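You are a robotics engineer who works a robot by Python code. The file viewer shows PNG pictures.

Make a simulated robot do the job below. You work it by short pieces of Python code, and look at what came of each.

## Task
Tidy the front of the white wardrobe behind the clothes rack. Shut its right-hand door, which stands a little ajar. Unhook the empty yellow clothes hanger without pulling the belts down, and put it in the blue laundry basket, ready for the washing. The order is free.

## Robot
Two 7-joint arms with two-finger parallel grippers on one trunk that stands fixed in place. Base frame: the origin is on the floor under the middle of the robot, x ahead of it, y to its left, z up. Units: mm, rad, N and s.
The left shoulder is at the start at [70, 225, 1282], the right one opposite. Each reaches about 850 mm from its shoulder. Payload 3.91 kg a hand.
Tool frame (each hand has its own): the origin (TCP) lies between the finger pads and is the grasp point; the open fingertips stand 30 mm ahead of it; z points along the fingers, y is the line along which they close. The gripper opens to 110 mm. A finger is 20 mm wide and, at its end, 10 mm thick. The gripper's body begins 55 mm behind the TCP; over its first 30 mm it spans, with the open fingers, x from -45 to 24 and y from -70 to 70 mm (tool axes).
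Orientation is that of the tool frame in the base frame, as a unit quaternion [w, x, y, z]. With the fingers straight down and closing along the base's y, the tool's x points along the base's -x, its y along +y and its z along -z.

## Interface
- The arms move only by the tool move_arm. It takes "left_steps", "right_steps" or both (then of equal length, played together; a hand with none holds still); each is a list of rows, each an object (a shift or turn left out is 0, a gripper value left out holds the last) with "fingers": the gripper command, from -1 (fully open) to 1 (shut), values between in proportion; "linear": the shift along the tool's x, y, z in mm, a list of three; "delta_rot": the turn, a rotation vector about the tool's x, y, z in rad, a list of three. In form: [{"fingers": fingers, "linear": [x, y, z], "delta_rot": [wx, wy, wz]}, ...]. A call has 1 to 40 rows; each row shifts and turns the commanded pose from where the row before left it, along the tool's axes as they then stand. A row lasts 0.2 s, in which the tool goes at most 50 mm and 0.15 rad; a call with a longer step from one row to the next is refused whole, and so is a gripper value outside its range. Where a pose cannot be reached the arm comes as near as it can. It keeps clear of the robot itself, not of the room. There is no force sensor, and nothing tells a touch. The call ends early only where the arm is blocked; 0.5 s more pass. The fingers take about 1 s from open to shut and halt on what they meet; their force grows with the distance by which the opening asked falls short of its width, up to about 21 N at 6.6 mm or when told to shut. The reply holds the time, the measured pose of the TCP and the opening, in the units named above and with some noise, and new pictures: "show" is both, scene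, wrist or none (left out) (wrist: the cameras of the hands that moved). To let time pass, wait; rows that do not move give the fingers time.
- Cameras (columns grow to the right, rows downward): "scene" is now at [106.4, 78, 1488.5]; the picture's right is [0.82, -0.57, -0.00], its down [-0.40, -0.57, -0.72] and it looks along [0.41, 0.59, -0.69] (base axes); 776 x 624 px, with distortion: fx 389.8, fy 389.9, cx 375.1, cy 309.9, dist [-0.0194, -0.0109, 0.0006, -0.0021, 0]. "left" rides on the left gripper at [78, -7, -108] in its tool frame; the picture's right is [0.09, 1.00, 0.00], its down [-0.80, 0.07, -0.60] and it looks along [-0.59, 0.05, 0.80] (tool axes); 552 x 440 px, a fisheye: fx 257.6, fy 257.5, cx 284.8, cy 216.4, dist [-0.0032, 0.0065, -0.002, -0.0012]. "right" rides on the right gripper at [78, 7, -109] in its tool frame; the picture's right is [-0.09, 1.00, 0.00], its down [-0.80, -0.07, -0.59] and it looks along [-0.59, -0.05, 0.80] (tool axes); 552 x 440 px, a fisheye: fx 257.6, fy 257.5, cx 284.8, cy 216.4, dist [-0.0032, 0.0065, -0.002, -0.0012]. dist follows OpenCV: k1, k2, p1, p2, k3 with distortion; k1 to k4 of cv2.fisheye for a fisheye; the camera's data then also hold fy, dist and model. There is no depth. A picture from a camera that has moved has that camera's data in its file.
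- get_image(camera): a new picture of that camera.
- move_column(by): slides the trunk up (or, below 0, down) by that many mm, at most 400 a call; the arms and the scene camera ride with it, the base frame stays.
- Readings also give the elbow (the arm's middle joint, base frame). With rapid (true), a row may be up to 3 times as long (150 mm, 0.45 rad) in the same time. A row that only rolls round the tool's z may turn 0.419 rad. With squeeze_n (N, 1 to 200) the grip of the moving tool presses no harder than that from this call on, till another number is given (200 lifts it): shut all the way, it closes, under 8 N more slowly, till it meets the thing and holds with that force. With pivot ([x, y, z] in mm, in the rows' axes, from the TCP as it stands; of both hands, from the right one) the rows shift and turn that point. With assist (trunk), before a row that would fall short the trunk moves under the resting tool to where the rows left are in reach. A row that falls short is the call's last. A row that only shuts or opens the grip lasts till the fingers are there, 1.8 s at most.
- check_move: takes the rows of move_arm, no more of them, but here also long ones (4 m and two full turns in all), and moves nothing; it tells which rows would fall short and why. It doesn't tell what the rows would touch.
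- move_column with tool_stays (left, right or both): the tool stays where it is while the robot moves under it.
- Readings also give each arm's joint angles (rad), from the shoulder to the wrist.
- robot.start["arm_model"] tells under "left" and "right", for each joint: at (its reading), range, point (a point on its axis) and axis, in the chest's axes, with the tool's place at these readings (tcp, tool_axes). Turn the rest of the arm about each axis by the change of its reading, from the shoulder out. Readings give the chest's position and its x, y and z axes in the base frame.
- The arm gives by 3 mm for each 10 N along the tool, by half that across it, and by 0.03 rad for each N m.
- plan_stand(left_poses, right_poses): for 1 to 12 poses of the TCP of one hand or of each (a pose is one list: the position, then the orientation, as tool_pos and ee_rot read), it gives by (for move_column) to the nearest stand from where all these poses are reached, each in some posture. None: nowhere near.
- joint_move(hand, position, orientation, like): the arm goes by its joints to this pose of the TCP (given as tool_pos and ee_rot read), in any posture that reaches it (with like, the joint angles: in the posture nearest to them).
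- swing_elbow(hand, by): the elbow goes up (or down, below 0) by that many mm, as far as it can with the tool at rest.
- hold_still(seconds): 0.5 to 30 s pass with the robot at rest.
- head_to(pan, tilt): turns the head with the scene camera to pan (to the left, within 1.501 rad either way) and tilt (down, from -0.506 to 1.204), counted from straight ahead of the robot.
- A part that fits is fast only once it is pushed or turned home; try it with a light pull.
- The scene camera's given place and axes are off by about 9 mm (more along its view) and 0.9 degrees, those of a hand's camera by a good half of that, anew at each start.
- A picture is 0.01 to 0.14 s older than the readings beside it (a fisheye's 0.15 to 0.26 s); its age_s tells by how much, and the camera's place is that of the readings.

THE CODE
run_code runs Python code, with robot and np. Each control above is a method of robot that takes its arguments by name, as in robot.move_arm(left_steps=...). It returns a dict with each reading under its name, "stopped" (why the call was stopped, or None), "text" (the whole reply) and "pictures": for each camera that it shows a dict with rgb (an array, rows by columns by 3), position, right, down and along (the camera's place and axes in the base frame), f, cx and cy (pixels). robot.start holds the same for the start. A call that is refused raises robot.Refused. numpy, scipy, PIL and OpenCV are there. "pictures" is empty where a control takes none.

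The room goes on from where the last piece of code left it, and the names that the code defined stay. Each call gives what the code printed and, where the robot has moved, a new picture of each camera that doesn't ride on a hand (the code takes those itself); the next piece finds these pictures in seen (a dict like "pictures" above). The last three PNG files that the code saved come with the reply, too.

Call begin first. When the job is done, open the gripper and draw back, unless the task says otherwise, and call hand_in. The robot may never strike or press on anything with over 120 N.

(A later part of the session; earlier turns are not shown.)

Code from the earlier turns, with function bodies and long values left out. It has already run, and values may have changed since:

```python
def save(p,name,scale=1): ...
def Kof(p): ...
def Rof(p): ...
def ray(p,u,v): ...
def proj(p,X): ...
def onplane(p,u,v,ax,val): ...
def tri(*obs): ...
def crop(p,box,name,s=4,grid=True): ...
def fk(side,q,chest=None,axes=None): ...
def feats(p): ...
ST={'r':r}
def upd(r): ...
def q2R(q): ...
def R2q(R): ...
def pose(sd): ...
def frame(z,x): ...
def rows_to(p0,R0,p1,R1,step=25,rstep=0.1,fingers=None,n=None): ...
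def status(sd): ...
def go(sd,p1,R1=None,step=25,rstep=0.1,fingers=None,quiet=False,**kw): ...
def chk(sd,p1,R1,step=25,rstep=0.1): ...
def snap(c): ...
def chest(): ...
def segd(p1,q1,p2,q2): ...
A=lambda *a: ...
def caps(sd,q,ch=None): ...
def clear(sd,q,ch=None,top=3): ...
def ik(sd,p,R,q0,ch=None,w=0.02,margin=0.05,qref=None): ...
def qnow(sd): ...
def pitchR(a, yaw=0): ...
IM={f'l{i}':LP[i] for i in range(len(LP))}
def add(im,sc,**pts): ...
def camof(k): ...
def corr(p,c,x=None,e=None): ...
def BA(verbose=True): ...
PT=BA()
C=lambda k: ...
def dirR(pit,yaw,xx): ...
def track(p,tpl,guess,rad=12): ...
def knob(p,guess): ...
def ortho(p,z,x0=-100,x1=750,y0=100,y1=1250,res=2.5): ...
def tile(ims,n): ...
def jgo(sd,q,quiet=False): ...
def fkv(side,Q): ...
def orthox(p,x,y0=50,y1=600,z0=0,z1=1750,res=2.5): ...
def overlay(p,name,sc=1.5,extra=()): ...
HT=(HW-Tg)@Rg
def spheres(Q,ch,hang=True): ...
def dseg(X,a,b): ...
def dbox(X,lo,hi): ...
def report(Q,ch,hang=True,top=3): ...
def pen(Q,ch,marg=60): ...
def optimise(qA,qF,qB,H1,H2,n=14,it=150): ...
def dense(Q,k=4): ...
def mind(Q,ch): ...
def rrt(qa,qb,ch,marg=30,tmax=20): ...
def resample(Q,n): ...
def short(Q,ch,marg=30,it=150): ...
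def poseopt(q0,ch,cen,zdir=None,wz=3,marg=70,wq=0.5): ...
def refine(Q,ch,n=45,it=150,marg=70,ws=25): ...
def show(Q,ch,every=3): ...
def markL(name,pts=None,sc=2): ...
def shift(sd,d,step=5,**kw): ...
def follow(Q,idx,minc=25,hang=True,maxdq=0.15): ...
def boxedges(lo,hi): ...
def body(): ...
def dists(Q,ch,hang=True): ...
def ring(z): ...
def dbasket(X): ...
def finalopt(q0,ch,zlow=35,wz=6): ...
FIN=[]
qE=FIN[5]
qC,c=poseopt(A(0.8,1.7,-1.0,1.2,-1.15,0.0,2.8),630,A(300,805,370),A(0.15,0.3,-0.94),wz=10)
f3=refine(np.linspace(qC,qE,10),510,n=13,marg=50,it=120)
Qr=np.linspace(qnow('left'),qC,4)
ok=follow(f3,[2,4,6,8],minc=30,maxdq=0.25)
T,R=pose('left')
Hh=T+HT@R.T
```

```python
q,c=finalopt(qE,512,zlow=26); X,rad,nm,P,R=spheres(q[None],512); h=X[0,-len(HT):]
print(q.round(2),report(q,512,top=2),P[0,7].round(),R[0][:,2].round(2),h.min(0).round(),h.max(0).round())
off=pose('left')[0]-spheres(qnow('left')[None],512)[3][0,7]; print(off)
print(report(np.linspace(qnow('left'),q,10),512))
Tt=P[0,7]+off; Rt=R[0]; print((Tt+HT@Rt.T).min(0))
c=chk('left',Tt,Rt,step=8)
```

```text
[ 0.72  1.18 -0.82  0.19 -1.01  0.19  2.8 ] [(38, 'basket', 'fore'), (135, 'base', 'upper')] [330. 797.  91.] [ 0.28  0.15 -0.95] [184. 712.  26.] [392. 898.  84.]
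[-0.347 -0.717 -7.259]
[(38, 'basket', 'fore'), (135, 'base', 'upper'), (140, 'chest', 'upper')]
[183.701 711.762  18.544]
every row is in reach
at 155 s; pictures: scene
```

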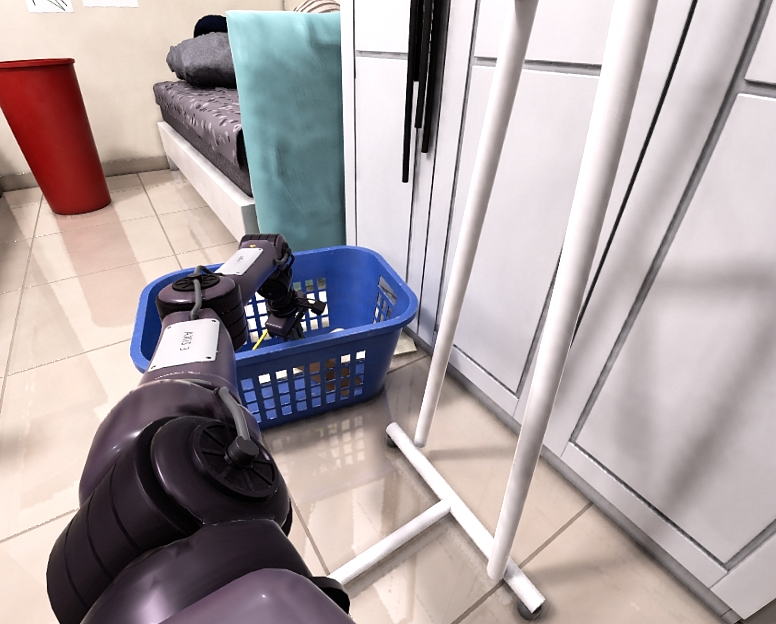

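```python
T0,R0_=pose('left'); rows=rows_to(T0,R0_,Tt,Rt,step=6); h=len(rows)//2
r=upd(robot.move_arm(left_steps=rows[:h])); status('left'); rep=report(qnow('left'),chest()[0][2]); print(rep)
if not r['stopped'] and rep[0][0]>30:
    r=go('left',Tt,Rt,step=5); print(report(qnow('left'),chest()[0][2]))
T,R=pose('left'); Hh=T+HT@R.T; print(Hh.min(0),Hh.max(0))
IM['l26']=snap('left'); save(IM['l26'],'c1.png',1.8)
```

```text
left tcp [339.9 796.2 118.1] z [ 0.255  0.156 -0.954] x [ 0.62  -0.784  0.037] w 6.9 
  q [0.607, 1.297, -0.721, 0.438, -1.044, 0.112, 2.869] elbow [134.4, 507.6, 440.7] chest [1.9, 1.3, 511.9] stop None
[(50, 'basket', 'hand'), (140, 'base', 'upper'), (144, 'chest', 'upper')]
left tcp [330.3 796.5  84.9] z [ 0.283  0.147 -0.948] x [ 0.661 -0.746  0.082] w 6.9 
  q [0.656, 1.206, -0.794, 0.258, -0.988, 0.201, 2.848] elbow [152.4, 498.9, 424.3] chest [1.9, 1.3, 511.9] stop None
[(38, 'basket', 'fore'), (135, 'base', 'upper'), (141, 'chest', 'upper')]
[184.145 711.965  20.198] [392.476 898.258  78.107]
at 159 s; pictures: scene, c1.png
```

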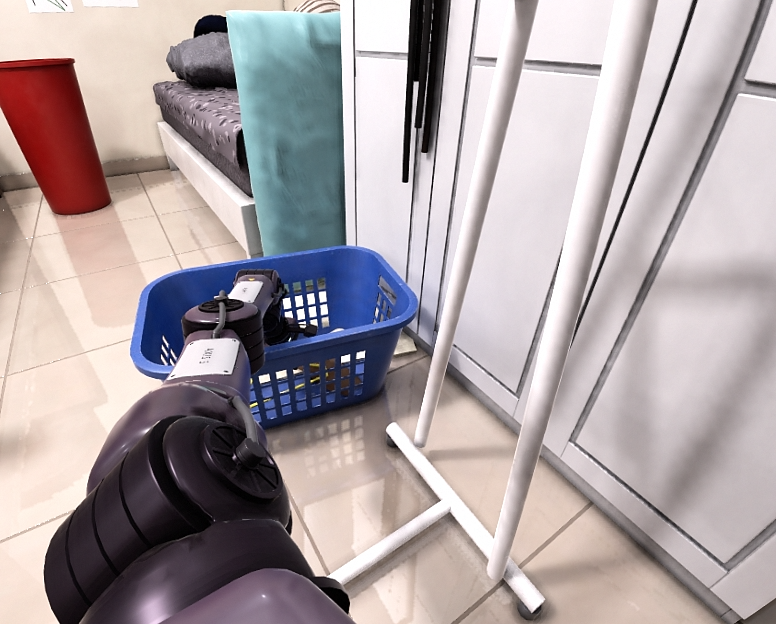

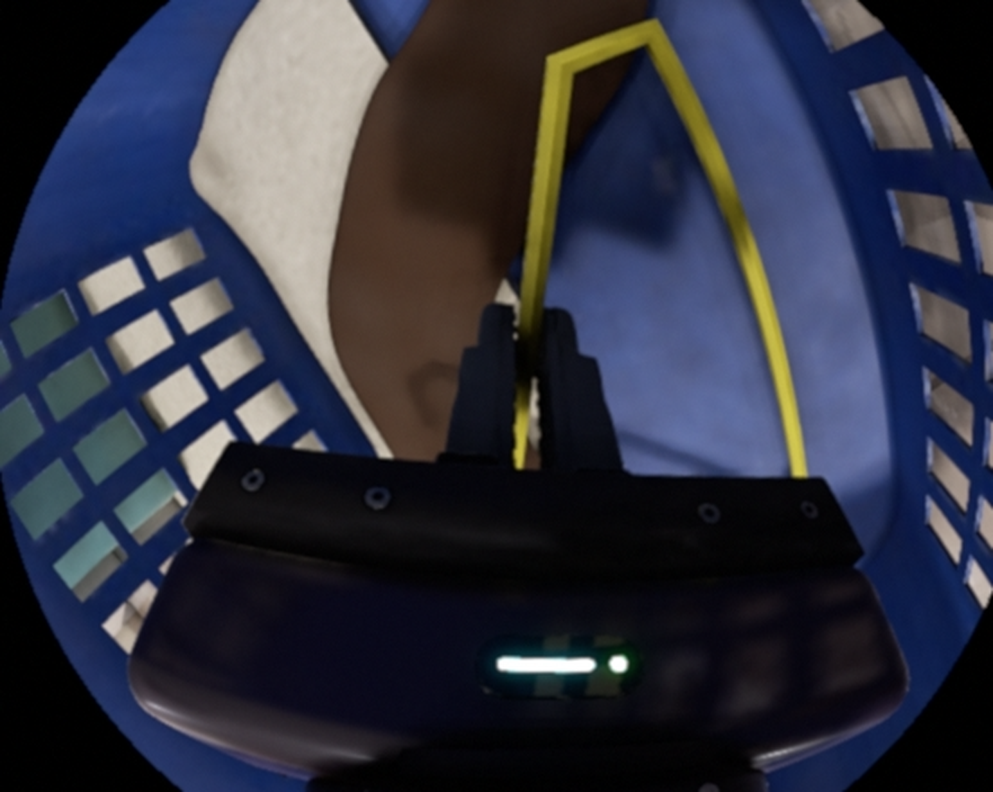

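```python
r=shift('left',[-4,-3,-8],3); status('left')
r=upd(robot.move_arm(left_steps=[{'fingers':0.8},{'fingers':0.7},{'fingers':0.55},{'fingers':0.3},{},{}]))
r=upd(robot.hold_still(seconds=1.0)); status('left')
IM['l27']=snap('left'); save(IM['l27'],'c1.png',1.6)
```

```text
left tcp [326.3 793.2  75.6] z [ 0.282  0.145 -0.948] x [ 0.661 -0.746  0.083] w 6.9 
  q [0.588, 1.204, -0.71, 0.281, -0.979, 0.176, 2.84] elbow [148.3, 499.0, 419.8] chest [0.8, 2.2, 509.5] stop None
left tcp [327.2 794.2  75.6] z [ 0.283  0.147 -0.948] x [ 0.663 -0.744  0.082] w 38.1 
  q [0.62, 1.194, -0.73, 0.25, -0.984, 0.18, 2.82] elbow [154.2, 497.3, 422.5] chest [0.8, 2.2, 509.5] stop None
at 163 s; pictures: scene, c1.png
```

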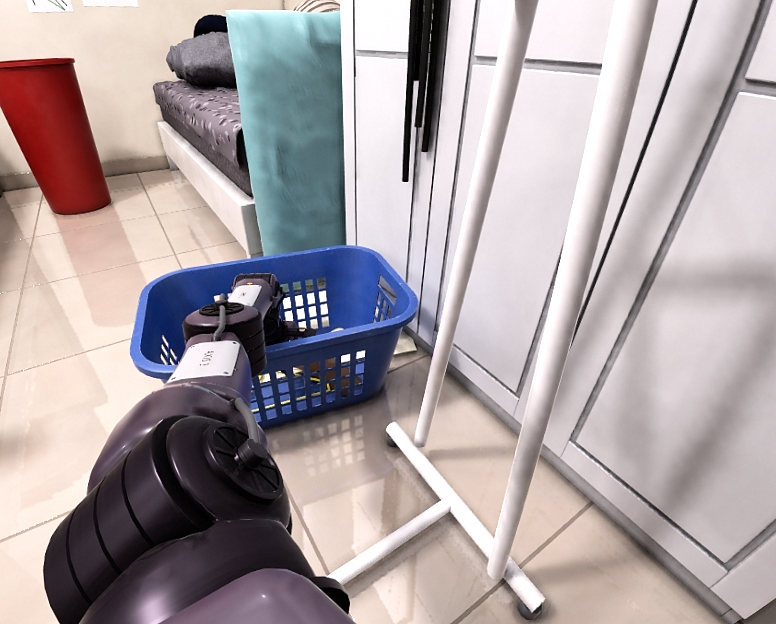

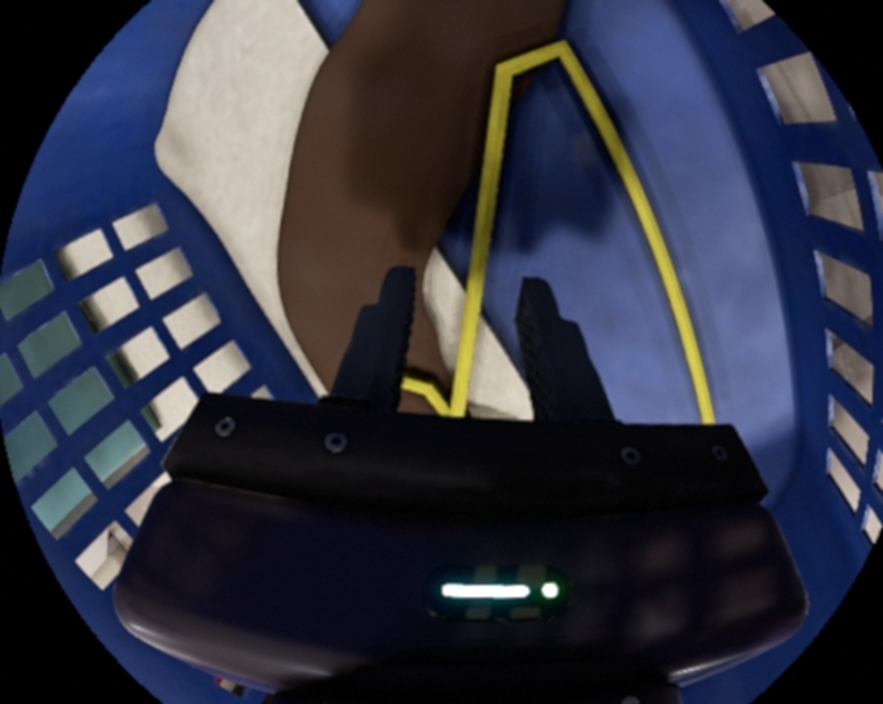

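```python
r=go('left',T0,R0_,step=12); print(report(qnow('left'),chest()[0][2],False))
ok=not r['stopped'] and follow(f3,[5,2,0],minc=30,hang=False,maxdq=0.3)
if ok:
    r=upd(robot.move_column(by=115)); status('left'); print(report(qnow('left'),chest()[0][2],False))
    r=upd(robot.move_arm(left_steps=[{'fingers':-1.0}],right_steps=[{'fingers':-1.0}]))
IM['l28']=snap('left'); save(IM['l28'],'c1.png',1.6); status('left'); status('right')
```

```text
left tcp [349.2 795.3 151.1] z [ 0.231  0.17  -0.958] x [ 0.574 -0.819 -0.007] w 38.1 
  q [0.571, 1.279, -0.353, 0.429, -1.164, -0.19, 2.649] elbow [134.8, 510.9, 449.4] chest [1.8, 2.5, 514.8] stop None
[(50, 'basket', 'hand'), (143, 'base', 'upper'), (144, 'chest', 'upper')]
  t 166.7 dq [-0.115  0.002  0.147  0.009 -0.011 -0.025 -0.012]
    5 tcp [352.2 799.1 206.1] w 38.1 ch 511 [(51, 'basket', 'hand'), (148, 'chest', 'upper')]
  t 167.8 dq [-0.167  0.005  0.159  0.009  0.002  0.006  0.014]
    2 tcp [348.  792.3 243.4] w 38.1 ch 511 [(51, 'basket', 'hand'), (149, 'chest', 'upper')]
  t 168.7 dq [-0.15   0.018  0.115  0.015  0.018  0.028  0.021]
    0 tcp [340.5 778.7 262.2] w 38.1 ch 508 [(47, 'basket', 'hand'), (149, 'chest', 'upper')]
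left tcp [340.9 778.7 375.9] z [ 0.162  0.305 -0.938] x [ 0.271 -0.928 -0.255] w 38.1 
  q [0.67, 1.684, -0.81, 1.068, -1.182, -0.033, 2.836] elbow [67.7, 525.8, 646.7] chest [2.1, 2.1, 623.3] stop None
[(87, 'midbar', 'upper'), (149, 'chest', 'upper'), (152, 'basket', 'hand')]
left tcp [340.7 779.2 376.2] z [ 0.161  0.304 -0.939] x [ 0.271 -0.929 -0.254] w 110.0 
  q [0.668, 1.682, -0.806, 1.065, -1.183, -0.033, 2.833] elbow [67.7, 525.8, 646.7] chest [2.1, 2.1, 623.4] stop None
right tcp [497.2   7.  778.7] z [ 0.57   0.104 -0.815] x [-0.185 -0.95  -0.251] w 109.6 
  q [2.747, 0.166, -1.909, 1.407, -1.318, 0.623, 1.553] elbow [192.1, -255.4, 897.8] chest [2.1, 2.1, 623.4] stop None
at 172 s; pictures: scene, c1.png
```

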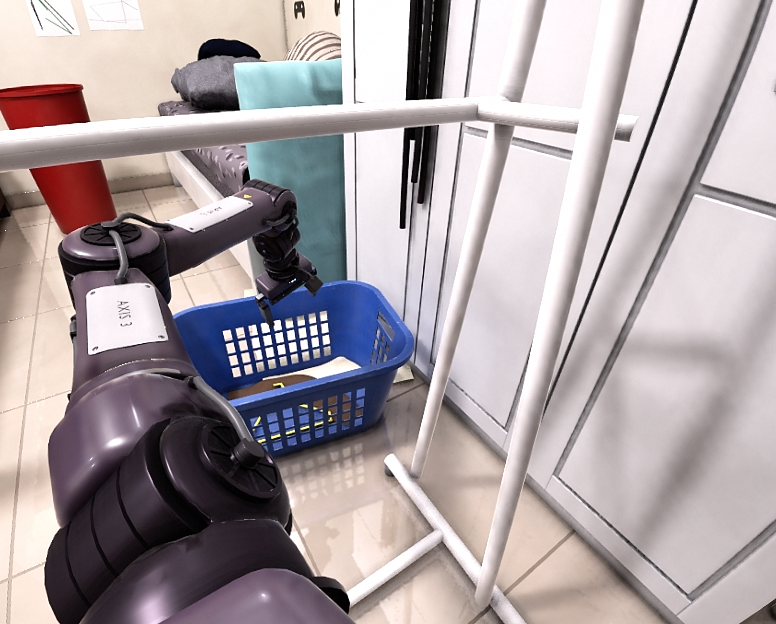

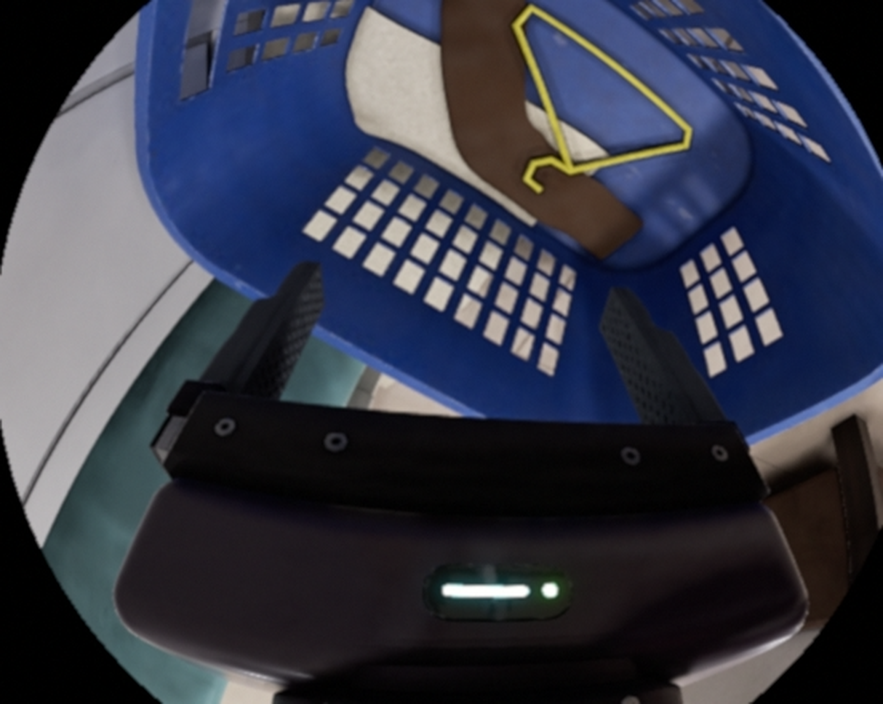

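```python
qZ=A(1.15,1.80,-1.45,1.55,-0.45,0.35,1.9); X,rad,nm,P,R=spheres(qZ[None],623,False); print(P[0,7],R[0][:,2])
Qz=np.linspace(qnow('left'),qZ,5); rep=report(dense(Qz),623,False); print(rep)
if rep[0][0]>55: follow(Qz,[1,2,3,4],minc=45,hang=False,maxdq=0.3)
status('left')
r=upd(robot.head_to(pan=0.75,tilt=-0.05)); IM['z1']=r['pictures']['scene']; overlay(C('z1'),'c1.png',1.5)
print('pred shut knob px',proj(C('z1'),[A(627.3,279.4,1100.6),PT['K1'],PT['K2']]))
uv=proj(C('z1'),A(627.3,279.4,1100.6))[0].astype(int); crop(IM['z1'],(uv[0]-50,uv[1]-50,uv[0]+50,uv[1]+50),'c2.png',6)
r=upd(robot.hold_still(seconds=2))
r=upd(robot.head_to(pan=0.85,tilt=0.55)); IM['z2']=r['pictures']['scene']
```

```text
[479.687 608.246 392.667] [ 0.742 -0.112 -0.661]
[(75, 'basket', 'hand'), (85, 'midbar', 'upper'), (111, 'wardrobe', 'hand')]
  t 173.4 dq [ 0.006  0.004 -0.021  0.008  0.019  0.003  0.008]
    1 tcp [388.3 755.  377.5] w 110.0 ch 627 [(82, 'midbar', 'upper'), (141, 'basket', 'hand')]
  t 174.5 dq [-0.075  0.013  0.056  0.013  0.017  0.006  0.019]
    2 tcp [428.2 717.2 381.6] w 110.0 ch 625 [(80, 'midbar', 'upper'), (119, 'basket', 'hand')]
  t 176.0 dq [-0.056  0.01   0.043  0.006  0.015  0.01   0.012]
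    3 tcp [458.1 667.1 382.5] w 110.0 ch 621 [(85, 'midbar', 'upper'), (90, 'basket', 'hand')]
  t 176.9 dq [-0.094  0.01   0.062  0.014  0.038 -0.003  0.023]
    4 tcp [478.5 607.6 387.1] w 110.0 ch 623 [(74, 'basket', 'hand'), (84, 'midbar', 'upper')]
left tcp [478.5 607.6 387.1] z [ 0.74  -0.11  -0.664] x [-0.645 -0.397 -0.653] w 110.0 
  q [1.056, 1.81, -1.388, 1.564, -0.412, 0.347, 1.923] elbow [27.9, 521.1, 650.2] chest [0.9, 0.9, 622.6] stop None
pred shut knob px [[507.71  191.639]
 [318.109 235.108]
 [292.228 241.329]]
at 182 s; pictures: scene, c1.png, c2.png
```

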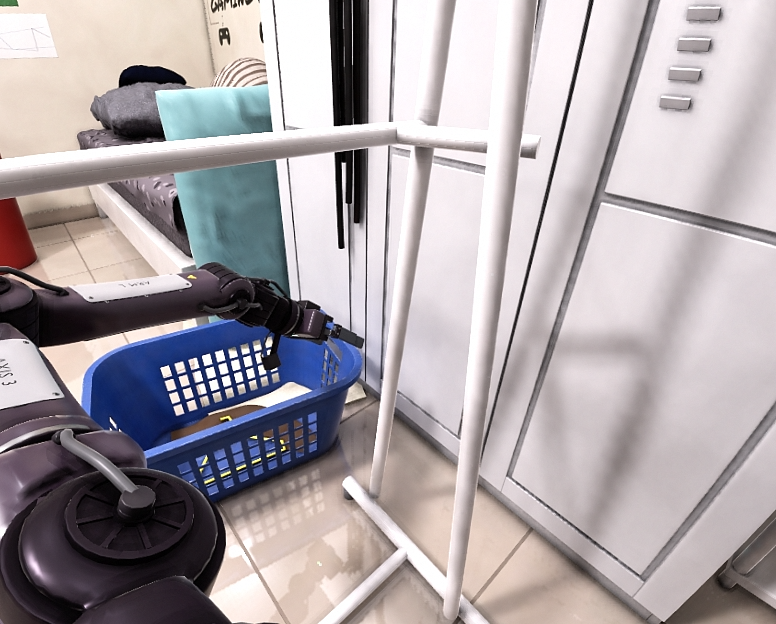

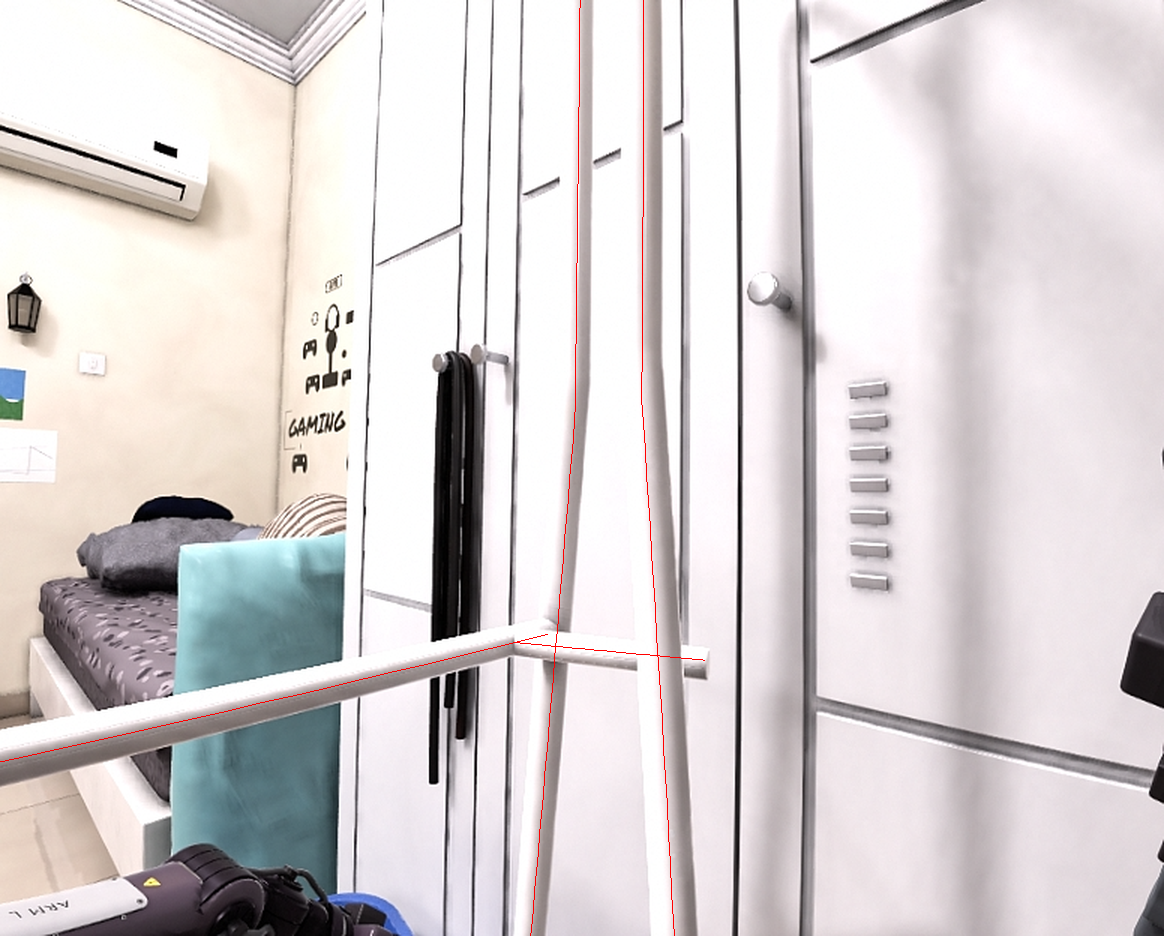

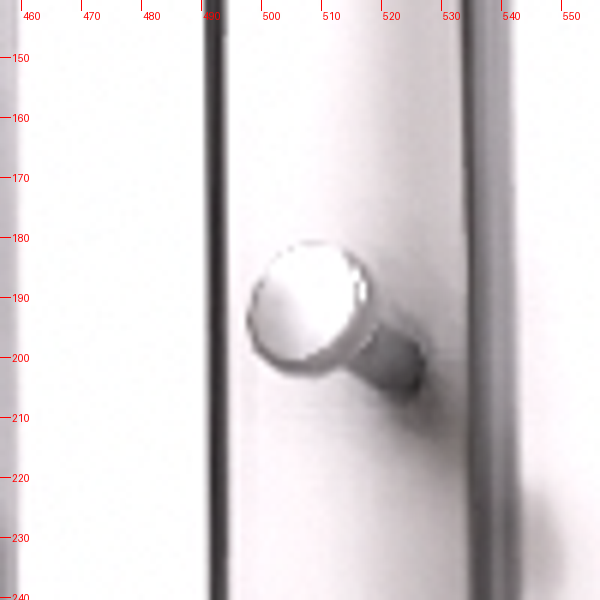

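```python
q,e1,e2=ik('left',A(440,630,530),dirR(0.4,0.0,[0,-0.3,-1]),qnow('left'),margin=0.15)
Qz=np.linspace(qnow('left'),q,3); rep=report(dense(Qz),623,False); print(q,e1,rep,report(q,623,False))
if rep[0][0]>60: follow(Qz,[1,2],minc=55,hang=False,maxdq=0.3)
r=upd(robot.hold_still(seconds=1)); status('left'); status('right')
```

```text
[ 1.222  2.107 -1.393  1.762 -0.217  0.348  1.902] 7.947745479372878e-05 [(68, 'midbar', 'upper'), (75, 'basket', 'hand'), (113, 'wardrobe', 'hand')] [(68, 'midbar', 'upper'), (139, 'chest', 'upper'), (146, 'wardrobe', 'hand')]
  t 182.7 dq [-0.031  0.002  0.012  0.001  0.024  0.002  0.008]
    1 tcp [468.  623.9 458.7] w 110.0 ch 622 [(72, 'midbar', 'upper'), (124, 'wardrobe', 'hand')]
  t 183.6 dq [-0.042  0.     0.021 -0.003  0.023  0.001  0.021]
    2 tcp [444.9 634.1 529.1] w 110.0 ch 622 [(64, 'midbar', 'upper'), (139, 'chest', 'upper')]
left tcp [445.  633.6 527.9] z [ 0.92   0.005 -0.391] x [-0.37  -0.314 -0.874] w 110.0 
  q [1.182, 2.107, -1.374, 1.761, -0.194, 0.347, 1.923] elbow [-56.6, 495.3, 676.4] chest [0.6, 0.8, 622.6] stop None
right tcp [498.4   8.8 779.1] z [ 0.57   0.104 -0.815] x [-0.185 -0.95  -0.251] w 109.6 
  q [2.747, 0.162, -1.909, 1.401, -1.319, 0.625, 1.552] elbow [190.0, -254.2, 897.7] chest [0.6, 0.8, 622.6] stop None
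at 185 s; pictures: scene
```

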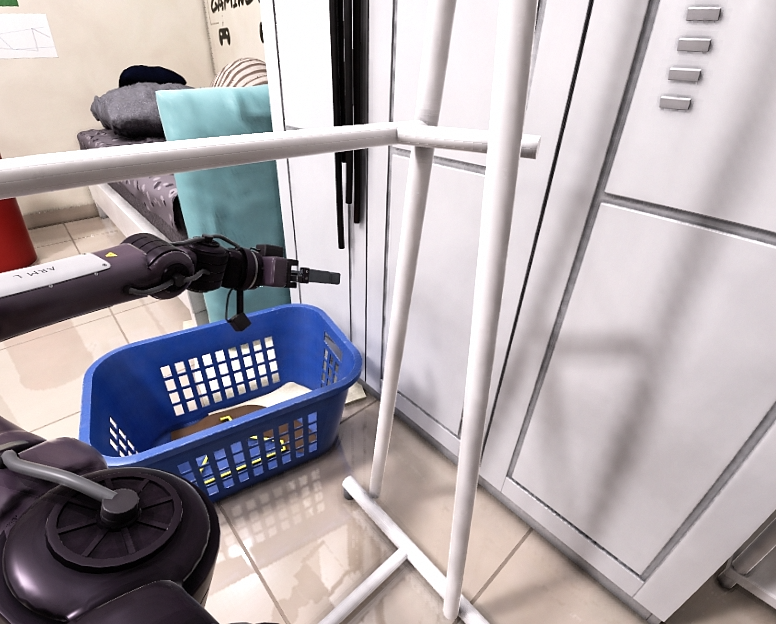

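Request:
hand_in()

```text
Handed in.
```

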